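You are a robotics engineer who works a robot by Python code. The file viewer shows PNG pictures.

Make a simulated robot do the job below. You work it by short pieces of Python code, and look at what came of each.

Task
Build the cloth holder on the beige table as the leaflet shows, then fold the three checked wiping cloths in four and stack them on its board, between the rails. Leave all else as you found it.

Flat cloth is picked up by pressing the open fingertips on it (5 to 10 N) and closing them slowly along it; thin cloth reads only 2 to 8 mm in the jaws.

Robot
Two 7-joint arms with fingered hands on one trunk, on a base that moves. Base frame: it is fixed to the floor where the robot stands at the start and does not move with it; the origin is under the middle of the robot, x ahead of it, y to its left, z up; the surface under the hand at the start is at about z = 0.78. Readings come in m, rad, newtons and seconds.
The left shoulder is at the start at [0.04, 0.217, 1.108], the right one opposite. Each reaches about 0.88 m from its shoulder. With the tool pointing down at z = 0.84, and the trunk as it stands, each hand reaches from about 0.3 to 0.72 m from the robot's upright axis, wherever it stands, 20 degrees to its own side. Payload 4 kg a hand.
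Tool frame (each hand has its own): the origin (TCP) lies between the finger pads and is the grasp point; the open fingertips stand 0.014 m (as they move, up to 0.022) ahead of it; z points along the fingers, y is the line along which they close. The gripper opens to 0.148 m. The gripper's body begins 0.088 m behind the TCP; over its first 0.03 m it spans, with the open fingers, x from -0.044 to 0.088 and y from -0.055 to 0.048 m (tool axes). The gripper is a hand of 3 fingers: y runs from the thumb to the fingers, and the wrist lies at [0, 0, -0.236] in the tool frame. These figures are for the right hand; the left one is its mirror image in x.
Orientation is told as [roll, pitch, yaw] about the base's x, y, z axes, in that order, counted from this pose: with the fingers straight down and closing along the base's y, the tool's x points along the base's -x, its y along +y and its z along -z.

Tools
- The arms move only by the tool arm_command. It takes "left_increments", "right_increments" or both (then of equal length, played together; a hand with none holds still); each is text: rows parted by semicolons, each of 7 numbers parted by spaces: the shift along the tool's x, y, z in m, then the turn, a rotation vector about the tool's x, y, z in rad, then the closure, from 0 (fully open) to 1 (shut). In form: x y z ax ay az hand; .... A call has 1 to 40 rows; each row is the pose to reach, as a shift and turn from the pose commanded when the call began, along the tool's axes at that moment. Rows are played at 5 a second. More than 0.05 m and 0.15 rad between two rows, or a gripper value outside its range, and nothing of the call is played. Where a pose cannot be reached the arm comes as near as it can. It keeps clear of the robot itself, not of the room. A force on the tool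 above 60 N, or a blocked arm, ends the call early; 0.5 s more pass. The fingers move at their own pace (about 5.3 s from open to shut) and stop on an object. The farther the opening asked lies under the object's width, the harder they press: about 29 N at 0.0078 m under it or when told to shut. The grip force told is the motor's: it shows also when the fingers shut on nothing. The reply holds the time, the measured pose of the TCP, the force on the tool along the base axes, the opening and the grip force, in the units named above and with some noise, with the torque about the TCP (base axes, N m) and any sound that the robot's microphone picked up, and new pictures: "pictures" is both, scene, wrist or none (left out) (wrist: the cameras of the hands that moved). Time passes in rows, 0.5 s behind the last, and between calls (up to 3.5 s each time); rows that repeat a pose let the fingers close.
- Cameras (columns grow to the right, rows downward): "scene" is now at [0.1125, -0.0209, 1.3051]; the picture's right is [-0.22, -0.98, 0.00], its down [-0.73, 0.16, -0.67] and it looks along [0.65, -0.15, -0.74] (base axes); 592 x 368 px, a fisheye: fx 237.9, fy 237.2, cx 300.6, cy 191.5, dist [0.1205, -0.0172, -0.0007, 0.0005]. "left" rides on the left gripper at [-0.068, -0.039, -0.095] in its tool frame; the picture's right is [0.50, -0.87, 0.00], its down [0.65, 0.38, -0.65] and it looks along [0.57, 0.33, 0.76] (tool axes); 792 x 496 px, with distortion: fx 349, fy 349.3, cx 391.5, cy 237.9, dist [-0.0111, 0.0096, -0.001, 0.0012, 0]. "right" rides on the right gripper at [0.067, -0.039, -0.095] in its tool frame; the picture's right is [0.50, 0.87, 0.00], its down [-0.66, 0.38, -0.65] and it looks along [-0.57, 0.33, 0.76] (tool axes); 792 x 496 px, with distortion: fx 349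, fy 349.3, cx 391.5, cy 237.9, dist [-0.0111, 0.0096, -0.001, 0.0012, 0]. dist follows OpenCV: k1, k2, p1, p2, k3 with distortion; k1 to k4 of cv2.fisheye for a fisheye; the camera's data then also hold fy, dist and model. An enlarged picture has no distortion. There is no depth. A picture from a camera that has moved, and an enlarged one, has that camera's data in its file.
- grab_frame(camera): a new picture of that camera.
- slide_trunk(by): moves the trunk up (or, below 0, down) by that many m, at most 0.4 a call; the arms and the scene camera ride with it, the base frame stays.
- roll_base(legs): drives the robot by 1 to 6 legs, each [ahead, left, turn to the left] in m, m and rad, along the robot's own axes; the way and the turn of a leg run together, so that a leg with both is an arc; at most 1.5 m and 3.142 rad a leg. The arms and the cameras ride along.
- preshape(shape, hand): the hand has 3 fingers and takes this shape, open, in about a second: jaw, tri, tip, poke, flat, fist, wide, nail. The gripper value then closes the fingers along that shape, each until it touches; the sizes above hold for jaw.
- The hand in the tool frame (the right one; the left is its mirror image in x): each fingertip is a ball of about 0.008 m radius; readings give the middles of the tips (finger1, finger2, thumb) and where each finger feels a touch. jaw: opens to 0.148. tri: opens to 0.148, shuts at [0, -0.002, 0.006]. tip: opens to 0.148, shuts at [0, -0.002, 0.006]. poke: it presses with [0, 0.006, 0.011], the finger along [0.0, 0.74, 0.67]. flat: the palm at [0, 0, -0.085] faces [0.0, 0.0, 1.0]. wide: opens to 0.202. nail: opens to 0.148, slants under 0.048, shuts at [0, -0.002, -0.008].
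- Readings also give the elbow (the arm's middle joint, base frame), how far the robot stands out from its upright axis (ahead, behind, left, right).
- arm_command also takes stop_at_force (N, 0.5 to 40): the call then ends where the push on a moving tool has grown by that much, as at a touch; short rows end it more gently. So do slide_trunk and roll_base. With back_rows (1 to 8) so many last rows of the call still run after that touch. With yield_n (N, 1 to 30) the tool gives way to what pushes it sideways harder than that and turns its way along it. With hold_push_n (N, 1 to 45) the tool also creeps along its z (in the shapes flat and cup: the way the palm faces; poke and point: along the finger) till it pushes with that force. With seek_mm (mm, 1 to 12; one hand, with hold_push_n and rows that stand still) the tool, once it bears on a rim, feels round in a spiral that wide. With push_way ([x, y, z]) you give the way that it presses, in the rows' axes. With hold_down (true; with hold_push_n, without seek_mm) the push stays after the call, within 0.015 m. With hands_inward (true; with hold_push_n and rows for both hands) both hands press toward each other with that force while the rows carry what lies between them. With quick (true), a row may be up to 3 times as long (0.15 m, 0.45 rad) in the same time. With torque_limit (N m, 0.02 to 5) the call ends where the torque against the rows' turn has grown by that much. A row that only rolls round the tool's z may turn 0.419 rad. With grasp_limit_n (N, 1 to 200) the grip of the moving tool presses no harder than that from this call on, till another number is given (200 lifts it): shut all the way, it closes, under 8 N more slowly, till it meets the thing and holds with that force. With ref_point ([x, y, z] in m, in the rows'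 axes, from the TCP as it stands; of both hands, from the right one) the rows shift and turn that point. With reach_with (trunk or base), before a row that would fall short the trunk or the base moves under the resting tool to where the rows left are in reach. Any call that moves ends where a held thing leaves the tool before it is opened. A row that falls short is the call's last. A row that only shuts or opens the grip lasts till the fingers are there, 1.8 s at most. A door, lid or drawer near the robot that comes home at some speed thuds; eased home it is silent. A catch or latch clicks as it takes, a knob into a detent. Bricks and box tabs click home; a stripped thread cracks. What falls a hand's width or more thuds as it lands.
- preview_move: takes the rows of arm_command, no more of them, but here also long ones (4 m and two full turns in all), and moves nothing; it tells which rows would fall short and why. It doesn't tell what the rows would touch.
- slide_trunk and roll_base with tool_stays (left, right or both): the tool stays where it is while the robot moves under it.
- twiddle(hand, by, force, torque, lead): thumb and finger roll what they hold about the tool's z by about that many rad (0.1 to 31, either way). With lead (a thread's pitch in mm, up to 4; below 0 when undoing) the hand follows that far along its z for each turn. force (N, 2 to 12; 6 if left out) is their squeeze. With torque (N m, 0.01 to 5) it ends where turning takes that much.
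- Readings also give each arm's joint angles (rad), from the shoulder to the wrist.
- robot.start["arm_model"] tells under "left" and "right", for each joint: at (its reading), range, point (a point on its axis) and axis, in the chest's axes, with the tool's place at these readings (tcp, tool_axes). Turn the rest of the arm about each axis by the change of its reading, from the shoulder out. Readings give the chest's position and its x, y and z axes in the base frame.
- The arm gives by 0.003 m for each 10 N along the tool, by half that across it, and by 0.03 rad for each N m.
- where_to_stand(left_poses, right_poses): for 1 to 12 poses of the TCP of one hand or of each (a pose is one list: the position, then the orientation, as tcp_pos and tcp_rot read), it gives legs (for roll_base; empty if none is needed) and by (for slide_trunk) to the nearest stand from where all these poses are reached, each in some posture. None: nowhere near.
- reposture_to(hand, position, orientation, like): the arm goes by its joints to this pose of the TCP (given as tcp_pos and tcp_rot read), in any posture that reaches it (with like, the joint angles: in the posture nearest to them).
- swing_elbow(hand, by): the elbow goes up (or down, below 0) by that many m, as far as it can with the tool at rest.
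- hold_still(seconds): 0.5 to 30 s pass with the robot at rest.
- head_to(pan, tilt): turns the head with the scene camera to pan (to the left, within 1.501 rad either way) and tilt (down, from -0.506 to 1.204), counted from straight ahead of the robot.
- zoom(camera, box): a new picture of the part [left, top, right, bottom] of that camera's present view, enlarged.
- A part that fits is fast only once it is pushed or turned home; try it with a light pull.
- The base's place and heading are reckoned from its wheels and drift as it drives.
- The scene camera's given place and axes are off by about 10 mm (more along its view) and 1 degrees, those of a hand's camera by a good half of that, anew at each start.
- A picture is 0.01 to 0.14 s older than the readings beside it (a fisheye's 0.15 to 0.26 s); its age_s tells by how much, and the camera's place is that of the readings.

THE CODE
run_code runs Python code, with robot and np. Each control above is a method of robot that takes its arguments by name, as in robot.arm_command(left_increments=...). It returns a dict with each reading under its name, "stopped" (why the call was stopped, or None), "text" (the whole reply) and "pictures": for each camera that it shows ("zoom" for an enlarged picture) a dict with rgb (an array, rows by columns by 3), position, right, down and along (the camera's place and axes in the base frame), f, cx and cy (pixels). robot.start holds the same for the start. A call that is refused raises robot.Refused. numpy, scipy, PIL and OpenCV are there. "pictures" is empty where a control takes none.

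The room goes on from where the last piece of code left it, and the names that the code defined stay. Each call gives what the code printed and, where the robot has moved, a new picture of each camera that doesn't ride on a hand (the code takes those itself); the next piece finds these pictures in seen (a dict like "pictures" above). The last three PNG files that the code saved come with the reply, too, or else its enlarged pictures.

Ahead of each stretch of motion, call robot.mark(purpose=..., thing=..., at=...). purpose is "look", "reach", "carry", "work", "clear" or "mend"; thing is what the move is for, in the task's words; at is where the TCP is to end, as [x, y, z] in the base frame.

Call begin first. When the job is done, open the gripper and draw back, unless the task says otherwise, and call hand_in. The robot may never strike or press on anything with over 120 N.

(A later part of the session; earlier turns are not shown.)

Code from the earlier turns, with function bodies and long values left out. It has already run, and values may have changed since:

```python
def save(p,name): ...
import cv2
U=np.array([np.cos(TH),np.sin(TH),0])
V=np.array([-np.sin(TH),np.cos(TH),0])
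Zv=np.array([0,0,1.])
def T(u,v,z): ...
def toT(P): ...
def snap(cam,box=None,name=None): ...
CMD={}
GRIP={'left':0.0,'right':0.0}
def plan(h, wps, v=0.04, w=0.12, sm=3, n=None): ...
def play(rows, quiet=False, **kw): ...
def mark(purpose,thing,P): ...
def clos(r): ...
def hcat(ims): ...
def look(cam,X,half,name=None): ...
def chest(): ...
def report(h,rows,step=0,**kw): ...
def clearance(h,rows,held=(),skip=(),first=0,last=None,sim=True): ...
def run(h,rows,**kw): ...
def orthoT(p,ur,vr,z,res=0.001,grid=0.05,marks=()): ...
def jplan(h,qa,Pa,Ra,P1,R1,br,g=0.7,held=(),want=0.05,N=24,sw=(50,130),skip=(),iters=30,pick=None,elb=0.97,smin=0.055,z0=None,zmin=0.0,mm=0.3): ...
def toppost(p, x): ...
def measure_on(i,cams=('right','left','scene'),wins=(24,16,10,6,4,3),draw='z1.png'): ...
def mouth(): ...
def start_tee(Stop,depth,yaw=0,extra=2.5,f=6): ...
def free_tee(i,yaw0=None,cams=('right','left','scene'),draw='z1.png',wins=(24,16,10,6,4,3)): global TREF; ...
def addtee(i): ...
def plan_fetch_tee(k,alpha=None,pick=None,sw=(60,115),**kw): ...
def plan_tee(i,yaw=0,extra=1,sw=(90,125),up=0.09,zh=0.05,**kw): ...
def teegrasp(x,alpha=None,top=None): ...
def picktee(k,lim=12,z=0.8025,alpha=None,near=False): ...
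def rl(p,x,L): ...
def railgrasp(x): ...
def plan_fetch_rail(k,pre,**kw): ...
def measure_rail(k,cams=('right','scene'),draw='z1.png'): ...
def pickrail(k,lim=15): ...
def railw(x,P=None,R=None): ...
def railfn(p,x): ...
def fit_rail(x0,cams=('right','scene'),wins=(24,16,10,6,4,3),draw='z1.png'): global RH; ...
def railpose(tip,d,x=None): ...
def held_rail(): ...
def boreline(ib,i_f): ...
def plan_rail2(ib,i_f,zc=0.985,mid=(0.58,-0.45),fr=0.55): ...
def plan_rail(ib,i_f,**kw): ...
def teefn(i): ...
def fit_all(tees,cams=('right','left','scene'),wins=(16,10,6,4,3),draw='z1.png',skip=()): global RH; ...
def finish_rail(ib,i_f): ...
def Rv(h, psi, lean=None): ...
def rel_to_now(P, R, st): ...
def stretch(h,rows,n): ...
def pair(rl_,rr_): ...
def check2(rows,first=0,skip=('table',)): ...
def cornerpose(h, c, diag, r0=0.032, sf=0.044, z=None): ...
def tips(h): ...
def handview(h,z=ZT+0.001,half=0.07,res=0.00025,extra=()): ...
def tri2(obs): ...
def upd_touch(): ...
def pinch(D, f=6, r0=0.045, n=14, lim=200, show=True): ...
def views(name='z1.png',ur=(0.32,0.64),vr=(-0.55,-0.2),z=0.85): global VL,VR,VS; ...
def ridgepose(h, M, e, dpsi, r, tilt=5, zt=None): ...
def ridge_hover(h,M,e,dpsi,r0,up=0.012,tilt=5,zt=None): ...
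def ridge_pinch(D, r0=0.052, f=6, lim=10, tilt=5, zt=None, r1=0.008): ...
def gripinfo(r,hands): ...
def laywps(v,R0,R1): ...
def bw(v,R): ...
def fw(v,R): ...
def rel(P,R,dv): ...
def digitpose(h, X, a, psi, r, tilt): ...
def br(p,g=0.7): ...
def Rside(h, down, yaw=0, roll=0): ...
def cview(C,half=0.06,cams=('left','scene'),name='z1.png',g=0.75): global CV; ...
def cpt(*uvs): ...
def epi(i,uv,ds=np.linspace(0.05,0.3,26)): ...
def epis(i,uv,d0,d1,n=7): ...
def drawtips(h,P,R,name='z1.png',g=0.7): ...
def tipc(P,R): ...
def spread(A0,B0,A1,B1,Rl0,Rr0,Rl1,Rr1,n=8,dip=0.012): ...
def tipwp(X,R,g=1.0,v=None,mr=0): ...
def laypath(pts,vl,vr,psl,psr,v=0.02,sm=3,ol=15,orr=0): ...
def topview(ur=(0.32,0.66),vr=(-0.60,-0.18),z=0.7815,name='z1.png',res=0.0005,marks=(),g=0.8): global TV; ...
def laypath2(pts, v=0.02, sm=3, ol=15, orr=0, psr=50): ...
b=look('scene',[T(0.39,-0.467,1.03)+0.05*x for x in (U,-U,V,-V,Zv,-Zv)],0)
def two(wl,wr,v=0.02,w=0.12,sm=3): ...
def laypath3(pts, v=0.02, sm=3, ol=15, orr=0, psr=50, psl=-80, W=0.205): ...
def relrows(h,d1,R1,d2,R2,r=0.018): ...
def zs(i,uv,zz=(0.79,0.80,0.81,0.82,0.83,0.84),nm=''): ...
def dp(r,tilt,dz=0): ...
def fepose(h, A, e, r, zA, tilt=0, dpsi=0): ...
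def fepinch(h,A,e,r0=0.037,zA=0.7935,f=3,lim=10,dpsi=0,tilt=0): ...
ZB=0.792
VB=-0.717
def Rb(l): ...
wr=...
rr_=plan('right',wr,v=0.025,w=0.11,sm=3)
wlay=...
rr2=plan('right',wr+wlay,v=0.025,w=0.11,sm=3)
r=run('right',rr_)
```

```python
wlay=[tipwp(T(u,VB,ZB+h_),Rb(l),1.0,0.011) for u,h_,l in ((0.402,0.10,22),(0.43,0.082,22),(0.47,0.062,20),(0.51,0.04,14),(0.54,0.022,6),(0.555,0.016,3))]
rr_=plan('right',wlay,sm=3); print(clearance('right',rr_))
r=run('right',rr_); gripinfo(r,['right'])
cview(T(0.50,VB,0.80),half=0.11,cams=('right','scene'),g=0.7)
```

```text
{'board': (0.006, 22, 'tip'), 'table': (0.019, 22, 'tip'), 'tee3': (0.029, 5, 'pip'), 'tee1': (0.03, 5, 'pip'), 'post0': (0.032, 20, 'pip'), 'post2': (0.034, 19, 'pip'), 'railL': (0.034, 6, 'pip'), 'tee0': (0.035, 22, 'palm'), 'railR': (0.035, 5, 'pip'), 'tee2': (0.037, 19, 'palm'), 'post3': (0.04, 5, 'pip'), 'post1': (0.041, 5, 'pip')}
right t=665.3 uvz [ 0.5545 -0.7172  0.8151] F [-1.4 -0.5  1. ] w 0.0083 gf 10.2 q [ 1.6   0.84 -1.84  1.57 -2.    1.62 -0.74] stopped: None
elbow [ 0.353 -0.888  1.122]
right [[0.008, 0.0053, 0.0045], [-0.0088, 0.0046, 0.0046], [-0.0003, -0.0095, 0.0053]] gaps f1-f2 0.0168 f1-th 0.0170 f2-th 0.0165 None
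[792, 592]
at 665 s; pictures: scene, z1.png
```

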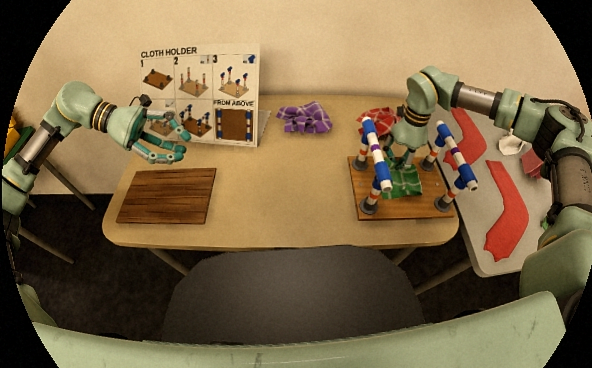

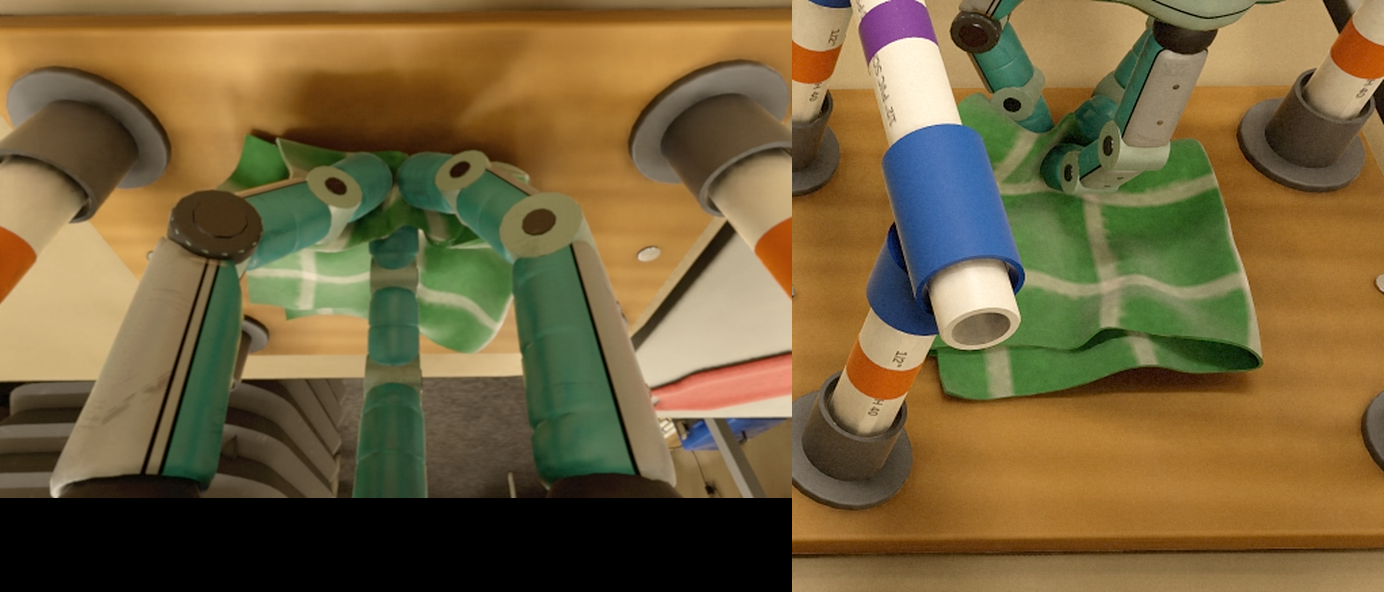

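```python
Pr,Rr=CMD['right']; tA=tips('right')[1]; print(np.round(tA,3)); GRIP['right']=clos(0.014)
def fo(r,dz,du=0): P,R=fepose('right',(tA[0]+du,VB),0,r,tA[2]+dz,0); return (P,R,clos(r))
rr_=plan('right',[fo(0.018,-0.002)+(0.01,2),fo(0.03,-0.002,0.003)+(0.01,4),fo(0.03,0.012,0.008)+(0.006,),fo(0.028,0.06,-0.02)+(0.016,)],sm=2); print(clearance('right',rr_))
mark('clear','green wiping cloth',rr_[-1][0])
r=run('right',rr_)
cview(T(0.52,VB,0.80),half=0.10,cams=('right','scene'),g=0.7)
```

```text
[ 0.544 -0.717  0.811]
{'board': (0.006, 0, 'tip'), 'table': (0.019, 0, 'tip'), 'tee0': (0.024, 13, 'pip'), 'tee2': (0.028, 14, 'pip'), 'railL': (0.03, 13, 'pip'), 'post0': (0.031, 12, 'pip'), 'railR': (0.032, 14, 'pip'), 'post2': (0.033, 12, 'pip')}
right t=668.8 uvz [ 0.5524 -0.7165  0.8776] F [-0.3 -1.   0.2] w 0.0406 gf 0.1 q [ 1.73  0.88 -1.83  1.67 -2.01  1.71 -0.73] stopped: None
elbow [ 0.34  -0.9    1.154]
[792, 592]
at 669 s; pictures: scene, z1.png
```

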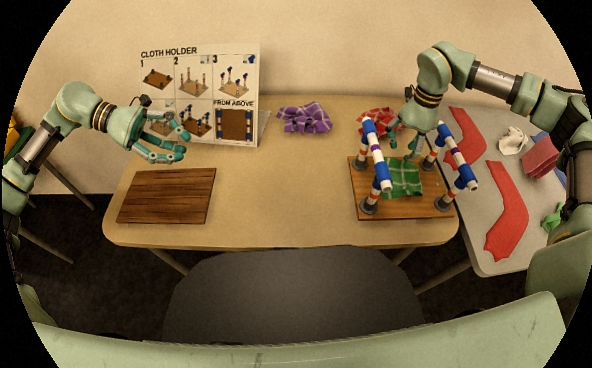

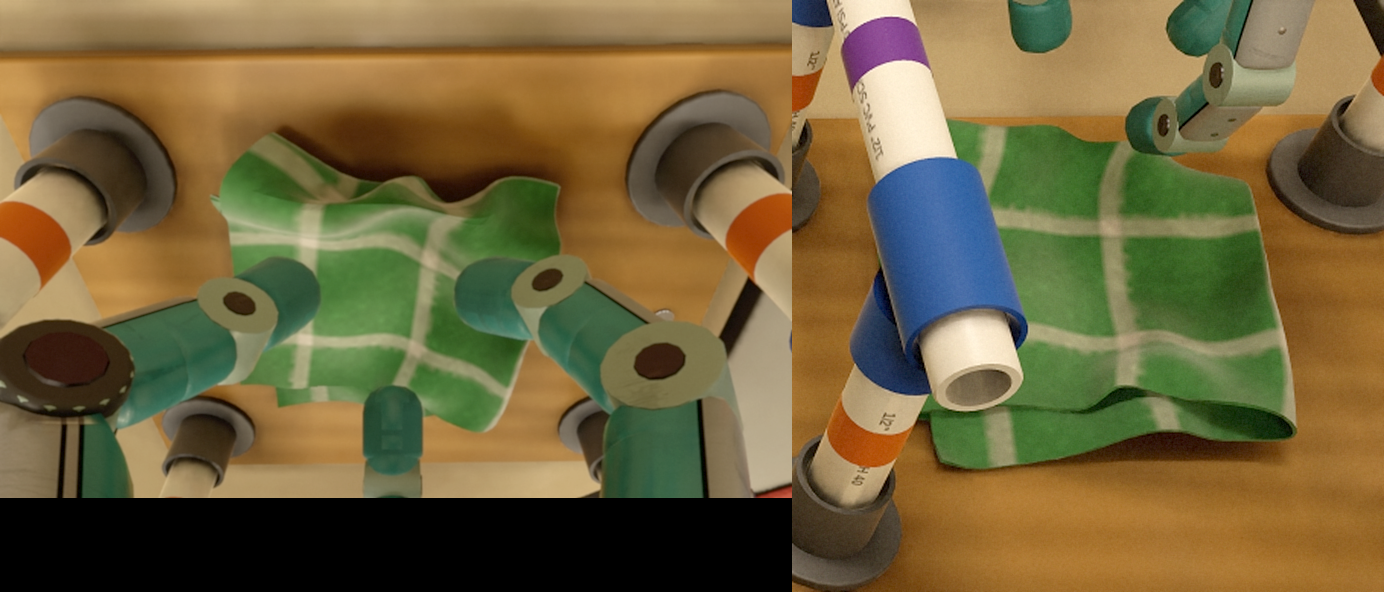

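```python
for nm,uv in (('farR',(560,186)),('farL',(276,132)),('ridge1',(400,212)),('ridge2',(500,185)),('ridge3',(310,203)),('nearR',(488,430)),('nearL',(277,405))): zs(0,uv,zz=(0.795,0.805,0.815,0.825,0.835),nm=nm)
p=snap('right'); im=orthoT(p,(0.40,0.63),(-0.84,-0.60),0.803,res=0.0003); save(im,'z1.png')
```

```text
farR [0.559, -0.777, 0.795]->[1221, 203]  [0.563, -0.774, 0.805]->[1220, 175]  [0.567, -0.771, 0.815]->[1220, 146]  [0.571, -0.768, 0.825]->[1220, 117]  [0.576, -0.765, 0.835]->[1219, 87]  
farL [0.578, -0.677, 0.795]->[927, 162]  [0.581, -0.68, 0.805]->[940, 137]  [0.585, -0.682, 0.815]->[954, 110]  [0.588, -0.685, 0.825]->[967, 83]  [0.591, -0.687, 0.835]->[981, 56]  
ridge1 [0.549, -0.719, 0.795]->[1063, 224]  [0.554, -0.719, 0.805]->[1070, 195]  [0.559, -0.719, 0.815]->[1077, 165]  [0.563, -0.719, 0.825]->[1084, 135]  [0.568, -0.72, 0.835]->[1092, 104]  
ridge2 [0.559, -0.755, 0.795]->[1159, 202]  [0.563, -0.754, 0.805]->[1161, 174]  [0.568, -0.752, 0.815]->[1164, 145]  [0.572, -0.75, 0.825]->[1166, 116]  [0.576, -0.748, 0.835]->[1169, 87]  
ridge3 [0.553, -0.686, 0.795]->[965, 217]  [0.557, -0.688, 0.805]->[977, 188]  [0.562, -0.69, 0.815]->[989, 158]  [0.567, -0.692, 0.825]->[1001, 128]  [0.571, -0.694, 0.835]->[1013, 98]  
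nearR [0.424, -0.764, 0.795]->[1306, 532]  [0.435, -0.761, 0.805]->[1301, 483]  [0.447, -0.759, 0.815]->[1297, 434]  [0.459, -0.757, 0.825]->[1292, 385]  [0.47, -0.755, 0.835]->[1287, 335]  
nearL [0.445, -0.655, 0.795]->[944, 478]  [0.455, -0.658, 0.805]->[957, 433]  [0.466, -0.662, 0.815]->[971, 387]  [0.476, -0.666, 0.825]->[986, 341]  [0.487, -0.669, 0.835]->[1000, 295]
at 669 s; pictures: z1.png
```

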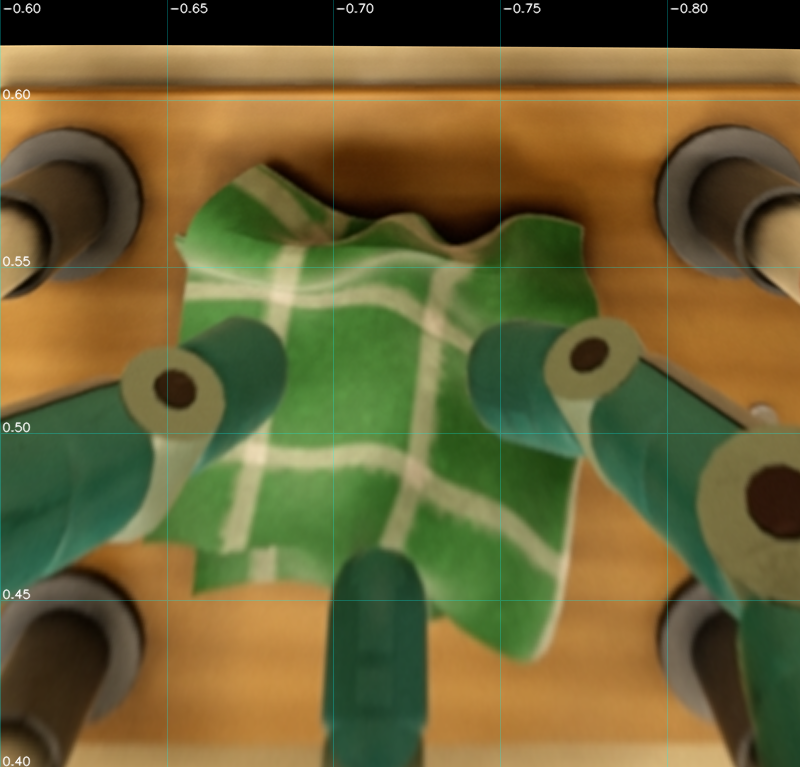

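```python
def sweep(h,Xp,a,psi,r0,r1,h0,h1,f=2.5,up=0.03,n=None,pre=(),post=(),minrows=4):
    # pin with the fingertip toward a; the two others ride h0..h1 higher while the hand opens
    tl=lambda r_:np.degrees(np.arcsin((h0+(h1-h0)*(r_-r0)/(r1-r0))/(1.5*r_)))
    d=lambda r_,dz=0,t=None:digitpose(h,Xp+dz*Zv,a,psi,r_,tl(r_) if t is None else t)+(clos(r_),)
    A=plan(h,list(pre)+[d(r0,up)+(0.02,minrows),d(r0)+(0.008,3)],sm=2)
    B=[d(r0)]+[d(x) for x in np.linspace(r0,r1,n or int((r1-r0)/0.0027)+2)]
    return A,B
Xp=T(0.514,-0.713,0.806)
A_,B_=sweep('right',Xp,180,0,0.017,0.048,0.004,0.004)
print(clearance('right',A_+B_))
mark('work','green wiping cloth: smooth its folded edge',B_[-1][0])
r=run('right',A_); r=play({'right':B_},hold_push_n=2.5); print([np.round(t,3) for t in tips('right')])
cview(T(0.52,VB,0.80),half=0.10,cams=('right','scene'),g=0.7)
```

```text
{'board': (0.004, 9, 'tip'), 'table': (0.017, 9, 'tip'), 'tee0': (0.024, 0, 'pip'), 'post2': (0.025, 21, 'pip'), 'tee2': (0.027, 1, 'pip'), 'post0': (0.03, 20, 'pip'), 'railL': (0.03, 0, 'pip'), 'railR': (0.032, 0, 'pip'), 'tee3': (0.051, 8, 'palm'), 'tee1': (0.058, 8, 'palm')}
right t=671.3 uvz [ 0.5293 -0.7132  0.8153] F [-0.7 -0.8  0.9] w 0.0168 gf 0.1 q [ 1.58  0.98 -1.82  1.91 -2.23  1.49 -0.44] stopped: None
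elbow [ 0.316 -0.925  1.116]
right t=674.9 uvz [ 0.5615 -0.7122  0.8138] F [-1.1 -0.8  0.9] w 0.0686 gf 6.5 q [ 1.58  0.87 -1.82  1.67 -2.09  1.54 -0.63] stopped: None
[array([ 0.582, -0.747,  0.81 ]), array([ 0.518, -0.713,  0.806]), array([ 0.582, -0.677,  0.81 ])]
[792, 592]
at 676 s; pictures: scene, z1.png
```

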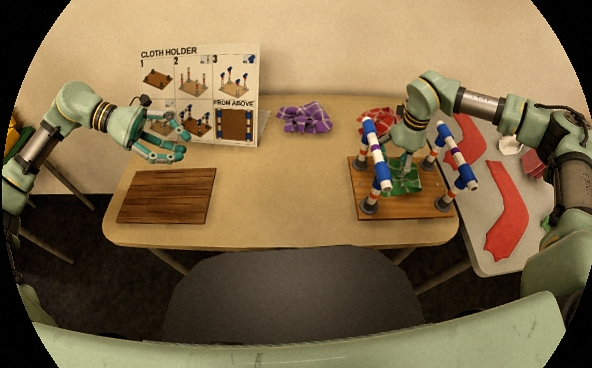

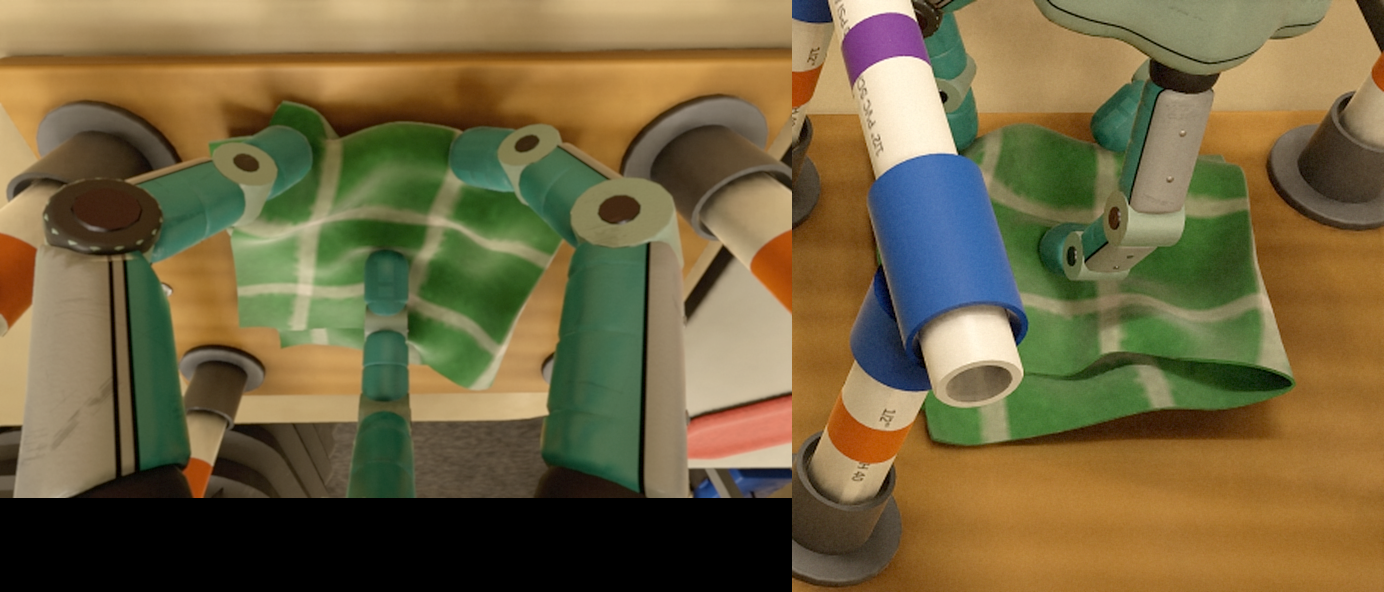

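```python
a=look('scene',[T(u,v,0.79) for u in (0.69,0.90) for v in (-0.34,-0.57)],0)
b=look('left',[T(u,v,0.79) for u in (0.69,0.90) for v in (-0.34,-0.57)],0)
im=orthoT(a,(0.66,0.92),(-0.59,-0.32),0.785,res=0.0004)
save(hcat([(255*(im/255.)**0.7).astype(np.uint8),br(a,0.7)]),'z1.png'); save(br(b,0.7),'z2.png'); print(b['rgb'].shape)
```

```text
Traceback (most recent call last):
  File "code269", line 2, in <module>
    b=look('left',[T(u,v,0.79) for u in (0.69,0.90) for v in (-0.34,-0.57)],0)
  File "code29", line 4, in look
    q=snap(cam,[max(lo[0],0),max(lo[1],0),min(hi[0],W),min(hi[1],H)],name); return q
  File "code9", line 5, in snap
    r=robot.grab_frame(camera=cam) if box is None else robot.zoom(camera=cam,box=[int(round(b)) for b in box])
                                                       ~~~~~~~~~~^^^^^^^^^^^^^^^^^^^^^^^^^^^^^^^^^^^^^^^^^^^^^
Refused: -291 is not a number from 0 to 496
at 676 s; pictures: 1085_zoom.png
```

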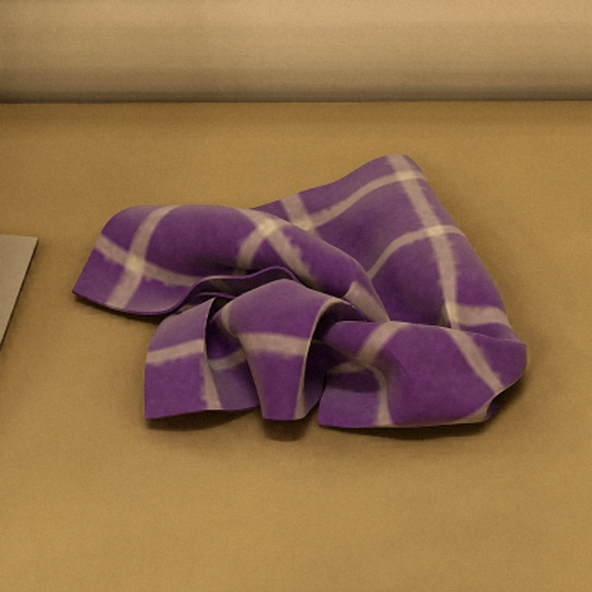

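```python
im=orthoT(a,(0.66,0.92),(-0.59,-0.32),0.785,res=0.0004)
save(hcat([(255*(im/255.)**0.65).astype(np.uint8),cv2.resize(br(a,0.65)[130:460,50:560],None,fx=1.7,fy=1.7,interpolation=cv2.INTER_CUBIC)]),'z1.png')
```

```text
at 676 s; pictures: z1.png
```

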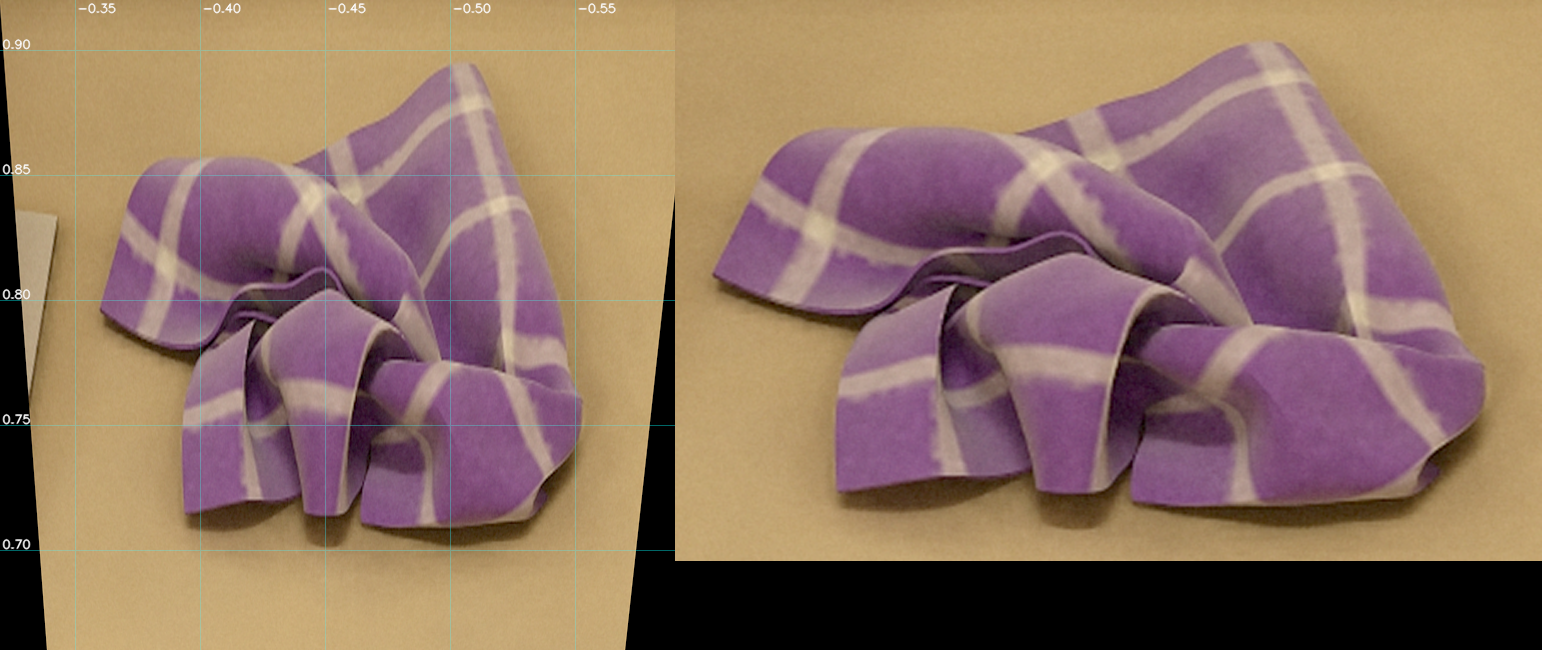

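```python
Pr,Rr=CMD['right']; GRIP['right']=clos(0.042)
Rh=Rv('right',30,(-23,-6)); Ph=T(0.70,-0.42,0.875)
wr=[(Pr+0.02*Zv,Rr,clos(0.04),0.008),(T(0.535,-0.716,0.88),Rv('right',0,(-3,0)),clos(0.028),0.014),(T(0.52,-0.71,0.985),Rv('right',0,(-3,0)),clos(0.025),0.02),(T(0.56,-0.62,1.03),Rv('right',10,(-10,-3)),clos(0.025)),(T(0.64,-0.48,0.97),Rv('right',25,(-20,-6)),clos(0.025)),(Ph,Rh,clos(0.025),0.02)]
rr_=plan('right',wr,v=0.03,sm=3); print(report('right',rr_),clearance('right',rr_))
for dz in (0.06,): print(report('right',plan('right',wr+[(T(0.735,-0.41,0.80),Rh,1)],v=0.03)),clearance('right',plan('right',wr+[(T(0.735,-0.41,0.80),Rh,1)],v=0.03),first=len(rr_)))
```

```text
{'n': 31, 'q': array([ 1.59,  0.19, -1.72,  1.16, -2.19,  1.37, -0.84]), 'margin': 0.59, 'j': 2, 'err': 0.0011, 'elbz': 1.119, 'elb': array([ 0.44, -0.66,  1.13]), 'dq': 0.06, 'tcpz': 0.814} {'board': (0.004, 0, 'tip'), 'table': (0.017, 0, 'tip'), 'tee2': (0.025, 6, 'pip'), 'post2': (0.026, 4, 'pip'), 'tee0': (0.027, 7, 'pip'), 'railL': (0.028, 6, 'pip'), 'post0': (0.03, 5, 'pip'), 'leaflet': (0.032, 30, 'pip'), 'railR': (0.033, 7, 'pip'), 'heaps': (0.035, 30, 'tip')}
{'n': 34, 'q': array([ 1.44,  0.04, -1.71,  0.8 , -2.16,  1.22, -0.99]), 'margin': 0.45, 'j': 2, 'err': 0.0011, 'elbz': 1.071, 'elb': array([ 0.43, -0.61,  1.07]), 'dq': 0.13, 'tcpz': 0.8} {'heaps': (-0.038, 33, 'tip'), 'table': (0.002, 33, 'tip'), 'leaflet': (0.025, 32, 'pip')}
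at 676 s; pictures: none, as the robot has not moved
```

```python
mark('reach','purple wiping cloth: a corner',T(0.73,-0.41,0.80))
r=run('right',rr_)
cview(T(0.74,-0.425,0.795),half=0.055,cams=('right','scene'),g=0.65)
save(br(look('scene',[T(u,v,0.80) for u in (0.41,0.61) for v in (-0.6,-0.83)],0),0.7),'z2.png')
```

```text
right t=683.6 uvz [ 0.6996 -0.42    0.8742] F [-1.1 -0.   0.9] w 0.0337 gf 0.0 q [ 1.6   0.19 -1.73  1.18 -2.2   1.37 -0.82] stopped: None
elbow [ 0.438 -0.669  1.127]
[792, 592]
at 684 s; pictures: scene, z1.png, z2.png
```

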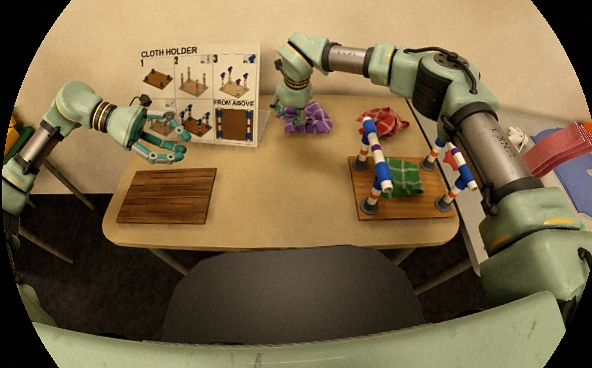

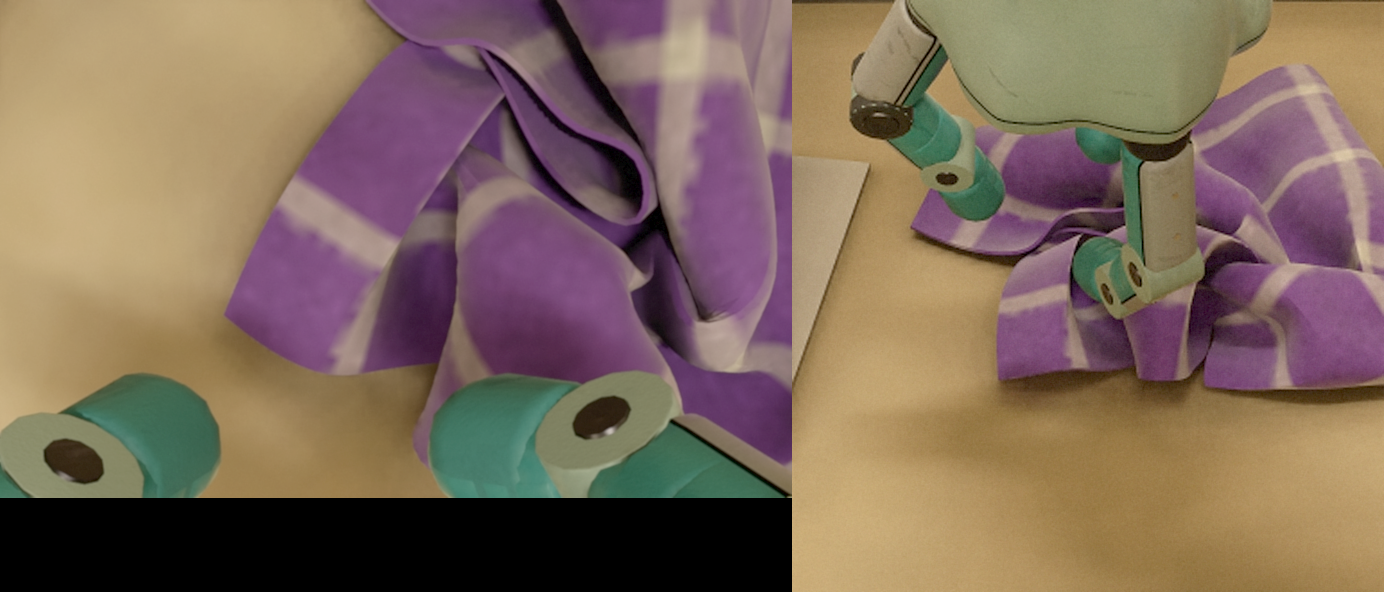

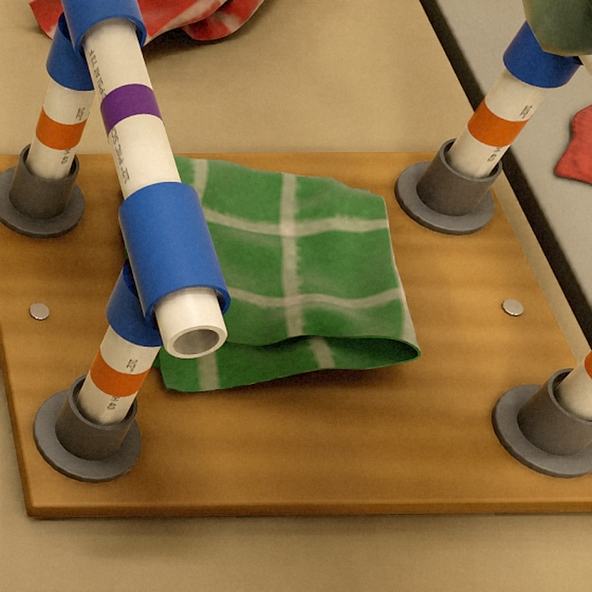

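```python
print('K2',cpt((225,314),(999,380)))
print('stripe/edge',cpt((346,373),(1078,368)))
print('stripe/side',cpt((283,198),(1003,304)))
print('cross',cpt((392,258),(1068,292)))
print('loopL',cpt((420,450),(1138,378)))
for nm,uv in (('edge r',(437,365)),('side far',(350,100)),('side far2',(405,44)),('ridge far',(460,155)),('ridge far2',(502,98))): zs(0,uv,zz=(0.782,0.79,0.80,0.81,0.82),nm=nm)
```

```text
K2 (array([ 0.7127, -0.3954,  0.7865]), array([0.001, 0.001]))
stripe/edge (array([ 0.7139, -0.4228,  0.791 ]), array([0.0015, 0.0015]))
stripe/side (array([ 0.7386, -0.396 ,  0.7974]), array([0.0005, 0.0005]))
cross (array([ 0.7386, -0.419 ,  0.8027]), array([0.001, 0.001]))
loopL (array([ 0.7067, -0.4438,  0.7933]), array([0.0023, 0.0023]))
edge r [0.724, -0.443, 0.782]->[1141, 367]  [0.725, -0.441, 0.79]->[1136, 348]  [0.725, -0.439, 0.8]->[1129, 324]  [0.725, -0.437, 0.81]->[1123, 300]  [0.725, -0.434, 0.82]->[1116, 275]  
side far [0.763, -0.4, 0.782]->[1020, 294]  [0.762, -0.4, 0.79]->[1018, 278]  [0.76, -0.4, 0.8]->[1016, 257]  [0.758, -0.399, 0.81]->[1014, 236]  [0.757, -0.399, 0.82]->[1011, 215]  
side far2 [0.777, -0.405, 0.782]->[1034, 267]  [0.776, -0.405, 0.79]->[1032, 252]  [0.773, -0.404, 0.8]->[1029, 233]  [0.771, -0.404, 0.81]->[1027, 213]  [0.769, -0.403, 0.82]->[1024, 192]  
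ridge far [0.765, -0.425, 0.782]->[1091, 290]  [0.764, -0.424, 0.79]->[1087, 274]  [0.762, -0.423, 0.8]->[1083, 254]  [0.76, -0.421, 0.81]->[1078, 233]  [0.759, -0.42, 0.82]->[1073, 211]  
ridge far2 [0.779, -0.428, 0.782]->[1097, 265]  [0.777, -0.426, 0.79]->[1094, 250]  [0.775, -0.425, 0.8]->[1089, 230]  [0.772, -0.423, 0.81]->[1084, 211]  [0.77, -0.422, 0.82]->[1079, 190]
at 684 s; pictures: none, as the robot has not moved
```

```python
Rg=Rv('right',-30,(-21,-8)); r0=0.031; Xg=T(0.729,-0.4045,0.7975); Pg=Xg-0.006*Rg[:,2]
def tipsat(h,P,R,r):
    s=1 if h=='right' else -1
    return [np.round(toT(P+R@np.array([x,y,0.006])),3) for x,y in ((s*0.866*r,0.5*r),(-s*0.866*r,0.5*r),(0,-r))]
print(tipsat('right',Pg,Rg,r0))
rr_=plan('right',[(Pg+0.035*Zv-0.008*U,Rg,clos(r0),0.015),(Pg,Rg,clos(r0),0.008)],w=0.11,sm=2); print(report('right',rr_),clearance('right',rr_))
```

```text
[array([ 0.73 , -0.435,  0.793]), array([ 0.704, -0.388,  0.79 ]), array([ 0.754, -0.39 ,  0.809])]
{'n': 17, 'q': array([ 1.39,  0.07, -1.54,  0.85, -2.3 ,  1.32,  0.01]), 'margin': 0.47, 'j': 2, 'err': 0.001, 'elbz': 1.057, 'elb': array([ 0.43, -0.62,  1.06]), 'dq': 0.09, 'tcpz': 0.803} {'heaps': (-0.036, 16, 'tip'), 'table': (0.001, 16, 'tip'), 'leaflet': (0.03, 2, 'pip'), 'tee3': (0.048, 16, 'arm0.0'), 'railL': (0.053, 16, 'arm0.0')}
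at 684 s; pictures: none, as the robot has not moved
```

```python
Pg=Pg+0.001*Zv
rr_=plan('right',[(Pg+0.035*Zv-0.008*U,Rg,clos(r0),0.015),(Pg,Rg,clos(r0),0.008)],w=0.11,sm=2)
r=run('right',rr_); print([np.round(t,3) for t in tips('right')])
cview(T(0.73,-0.41,0.795),half=0.045,cams=('right','scene'),g=0.65)
```

```text
right t=687.5 uvz [ 0.7268 -0.4052  0.8037] F [-1.1 -0.3  1.2] w 0.0436 gf 0.0 q [ 1.4   0.07 -1.55  0.84 -2.27  1.32 -0.  ] stopped: None
elbow [ 0.432 -0.623  1.06 ]
[array([ 0.73 , -0.434,  0.794]), array([ 0.703, -0.39 ,  0.791]), array([ 0.753, -0.39 ,  0.81 ])]
[792, 592]
at 687 s; pictures: scene, z1.png
```

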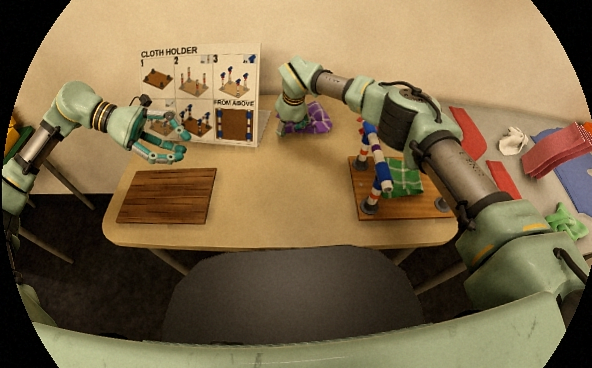

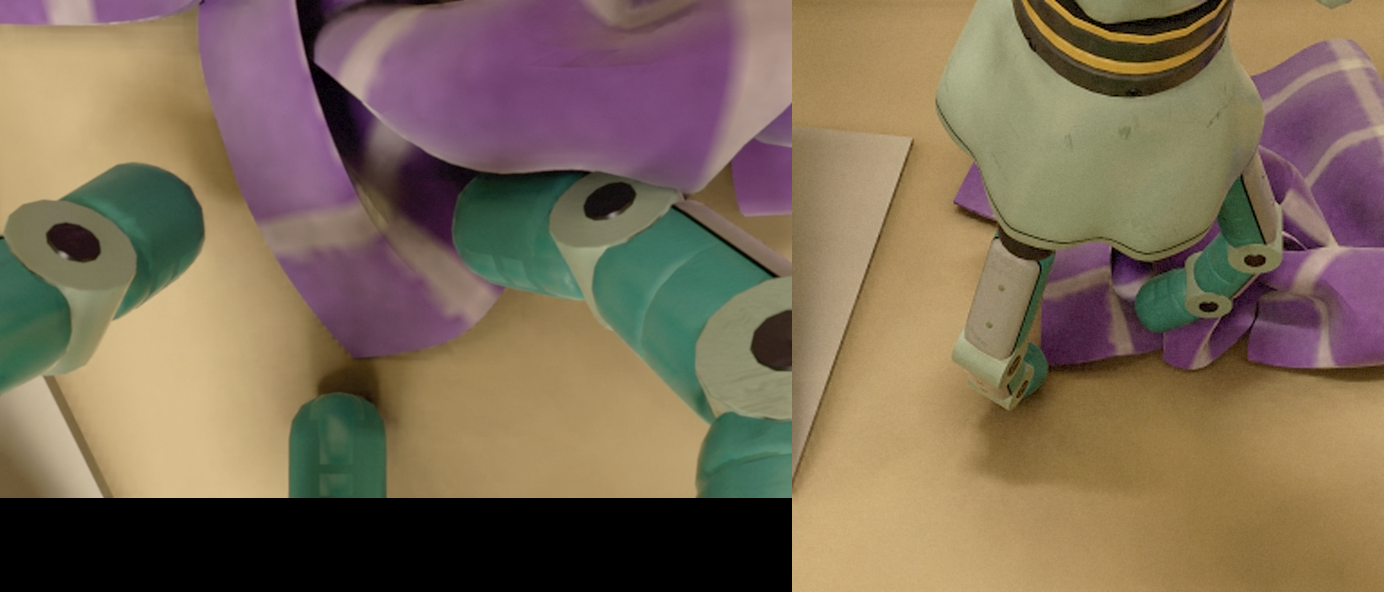

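```python
rs=np.linspace(r0,0.008,10)[1:]
rows_=[(Pg+(r0-x)/(r0-0.008)*(-0.0065*Zv-0.004*V+0.001*U),Rg,min(clos(x),1)) for x in rs]; rows_+=[rows_[-1]]*2
r=play({'right':rows_},grasp_limit_n=10); gripinfo(r,['right'])
cview(T(0.73,-0.41,0.795),half=0.045,cams=('right','scene'),g=0.65)
```

```text
right t=692.2 uvz [ 0.7276 -0.4095  0.7969] F [-1.  -0.2  1. ] w 0.0129 gf 9.9 q [ 1.39  0.07 -1.55  0.83 -2.27  1.3  -0.01] stopped: None
right [[0.0097, 0.0042, 0.0027], [-0.0071, 0.0012, 0.0026], [-0.0005, -0.0091, 0.0032]] gaps f1-f2 0.0171 f1-th 0.0168 f2-th 0.0122 None
[792, 592]
at 692 s; pictures: scene, z1.png
```

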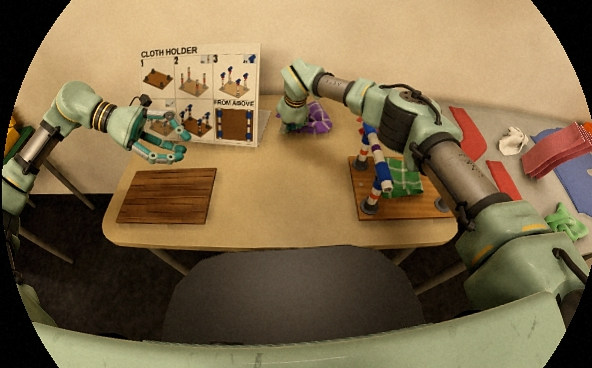

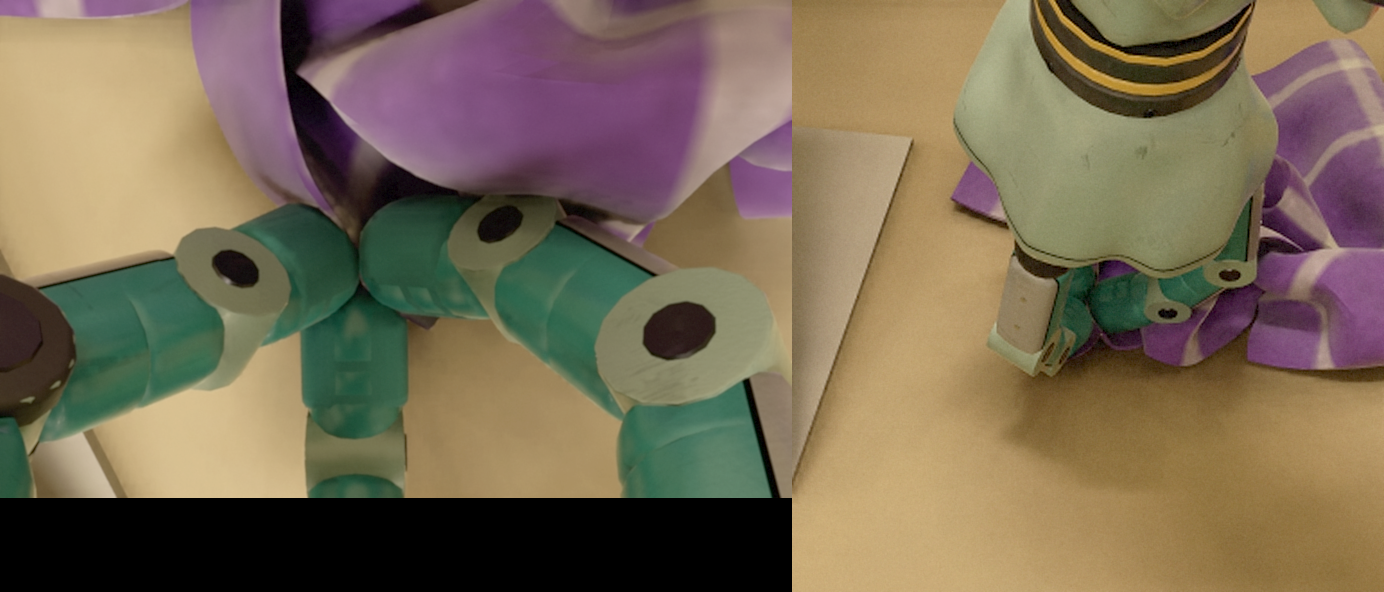

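```python
Pr,Rr=CMD['right']
wr=[(Pr+0.03*Zv-0.004*U,Rr,1.0,0.01),(T(0.705,-0.42,0.92),Rv('right',-28,(-21,-8)),1.0,0.018),(T(0.63,-0.43,1.07),Rv('right',-20,(-16,-8)),1.0,0.024),(T(0.48,-0.43,1.17),Rv('right',-10,(-4,-8)),1.0,0.024)]
rr_=plan('right',wr,sm=3); print(report('right',rr_),clearance('right',rr_))
mark('carry','purple wiping cloth: hang it from its corner',rr_[-1][0])
r=run('right',rr_); gripinfo(r,['right'])
views(ur=(0.42,0.54),vr=(-0.53,-0.3),z=1.19)
```

```text
{'n': 26, 'q': array([ 2.12,  0.31, -1.46,  1.5 , -1.82,  2.12, -0.26]), 'margin': 0.48, 'j': 2, 'err': 0.0008, 'elbz': 1.057, 'elb': array([ 0.38, -0.71,  1.31]), 'dq': 0.05, 'tcpz': 0.798} {'heaps': (-0.037, 0, 'tip'), 'table': (0.002, 0, 'tip'), 'leaflet': (0.048, 0, 'palm'), 'tee3': (0.048, 0, 'arm0.0'), 'railL': (0.053, 0, 'arm0.0')}
right t=698.6 uvz [ 0.4794 -0.4304  1.1701] F [-0.6 -0.1  0.2] w 0.0125 gf 9.8 q [ 2.12  0.32 -1.45  1.51 -1.82  2.12 -0.24] stopped: None
elbow [ 0.38  -0.717  1.311]
right [[0.0097, 0.0042, 0.0027], [-0.0071, 0.0012, 0.0026], [-0.0005, -0.0091, 0.0032]] gaps f1-f2 0.0171 f1-th 0.0168 f2-th 0.0122 None
at 699 s; pictures: scene, z1.png
```

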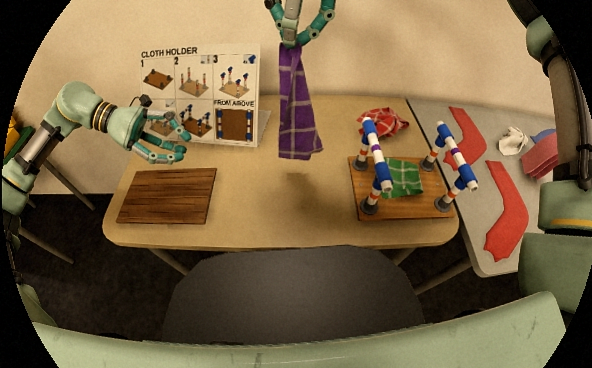

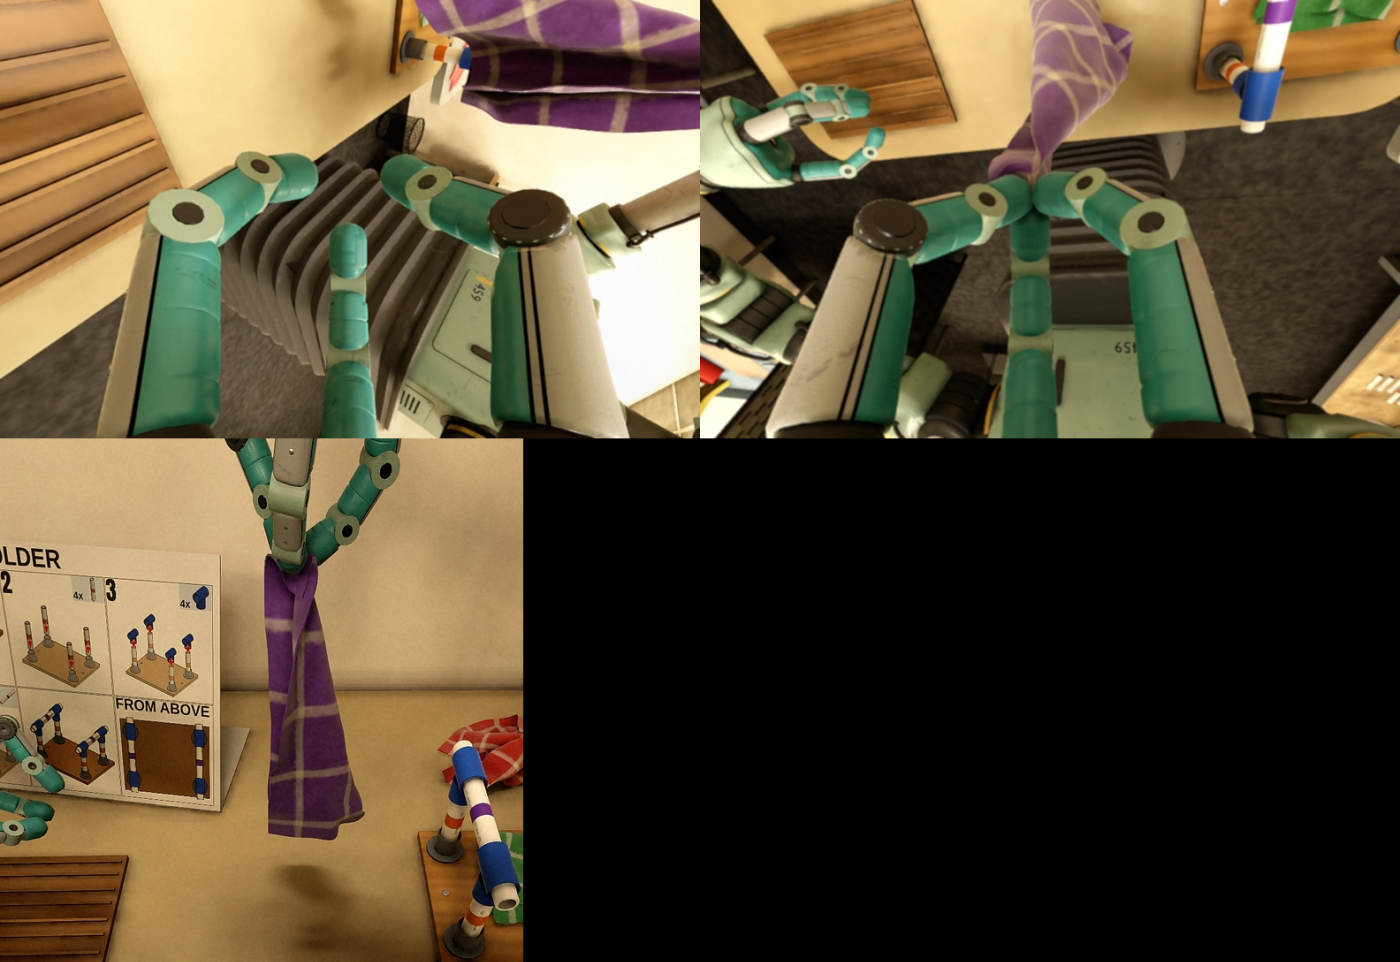

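```python
a=look('scene',[T(0.48,-0.43,1.13)+0.05*x for x in (U,-U,V,-V,Zv,-Zv)],0); b=look('right',[T(0.48,-0.43,1.15)+0.03*x for x in (U,-U,V,-V,Zv,-Zv)],0); save(hcat([br(b,0.7),br(a,0.6)]),'z2.png')
cview(T(0.475,-0.43,0.96),half=0.07,cams=('left','scene'),g=0.6)
```

```text
[792, 592]
at 703 s; pictures: z2.png, z1.png
```

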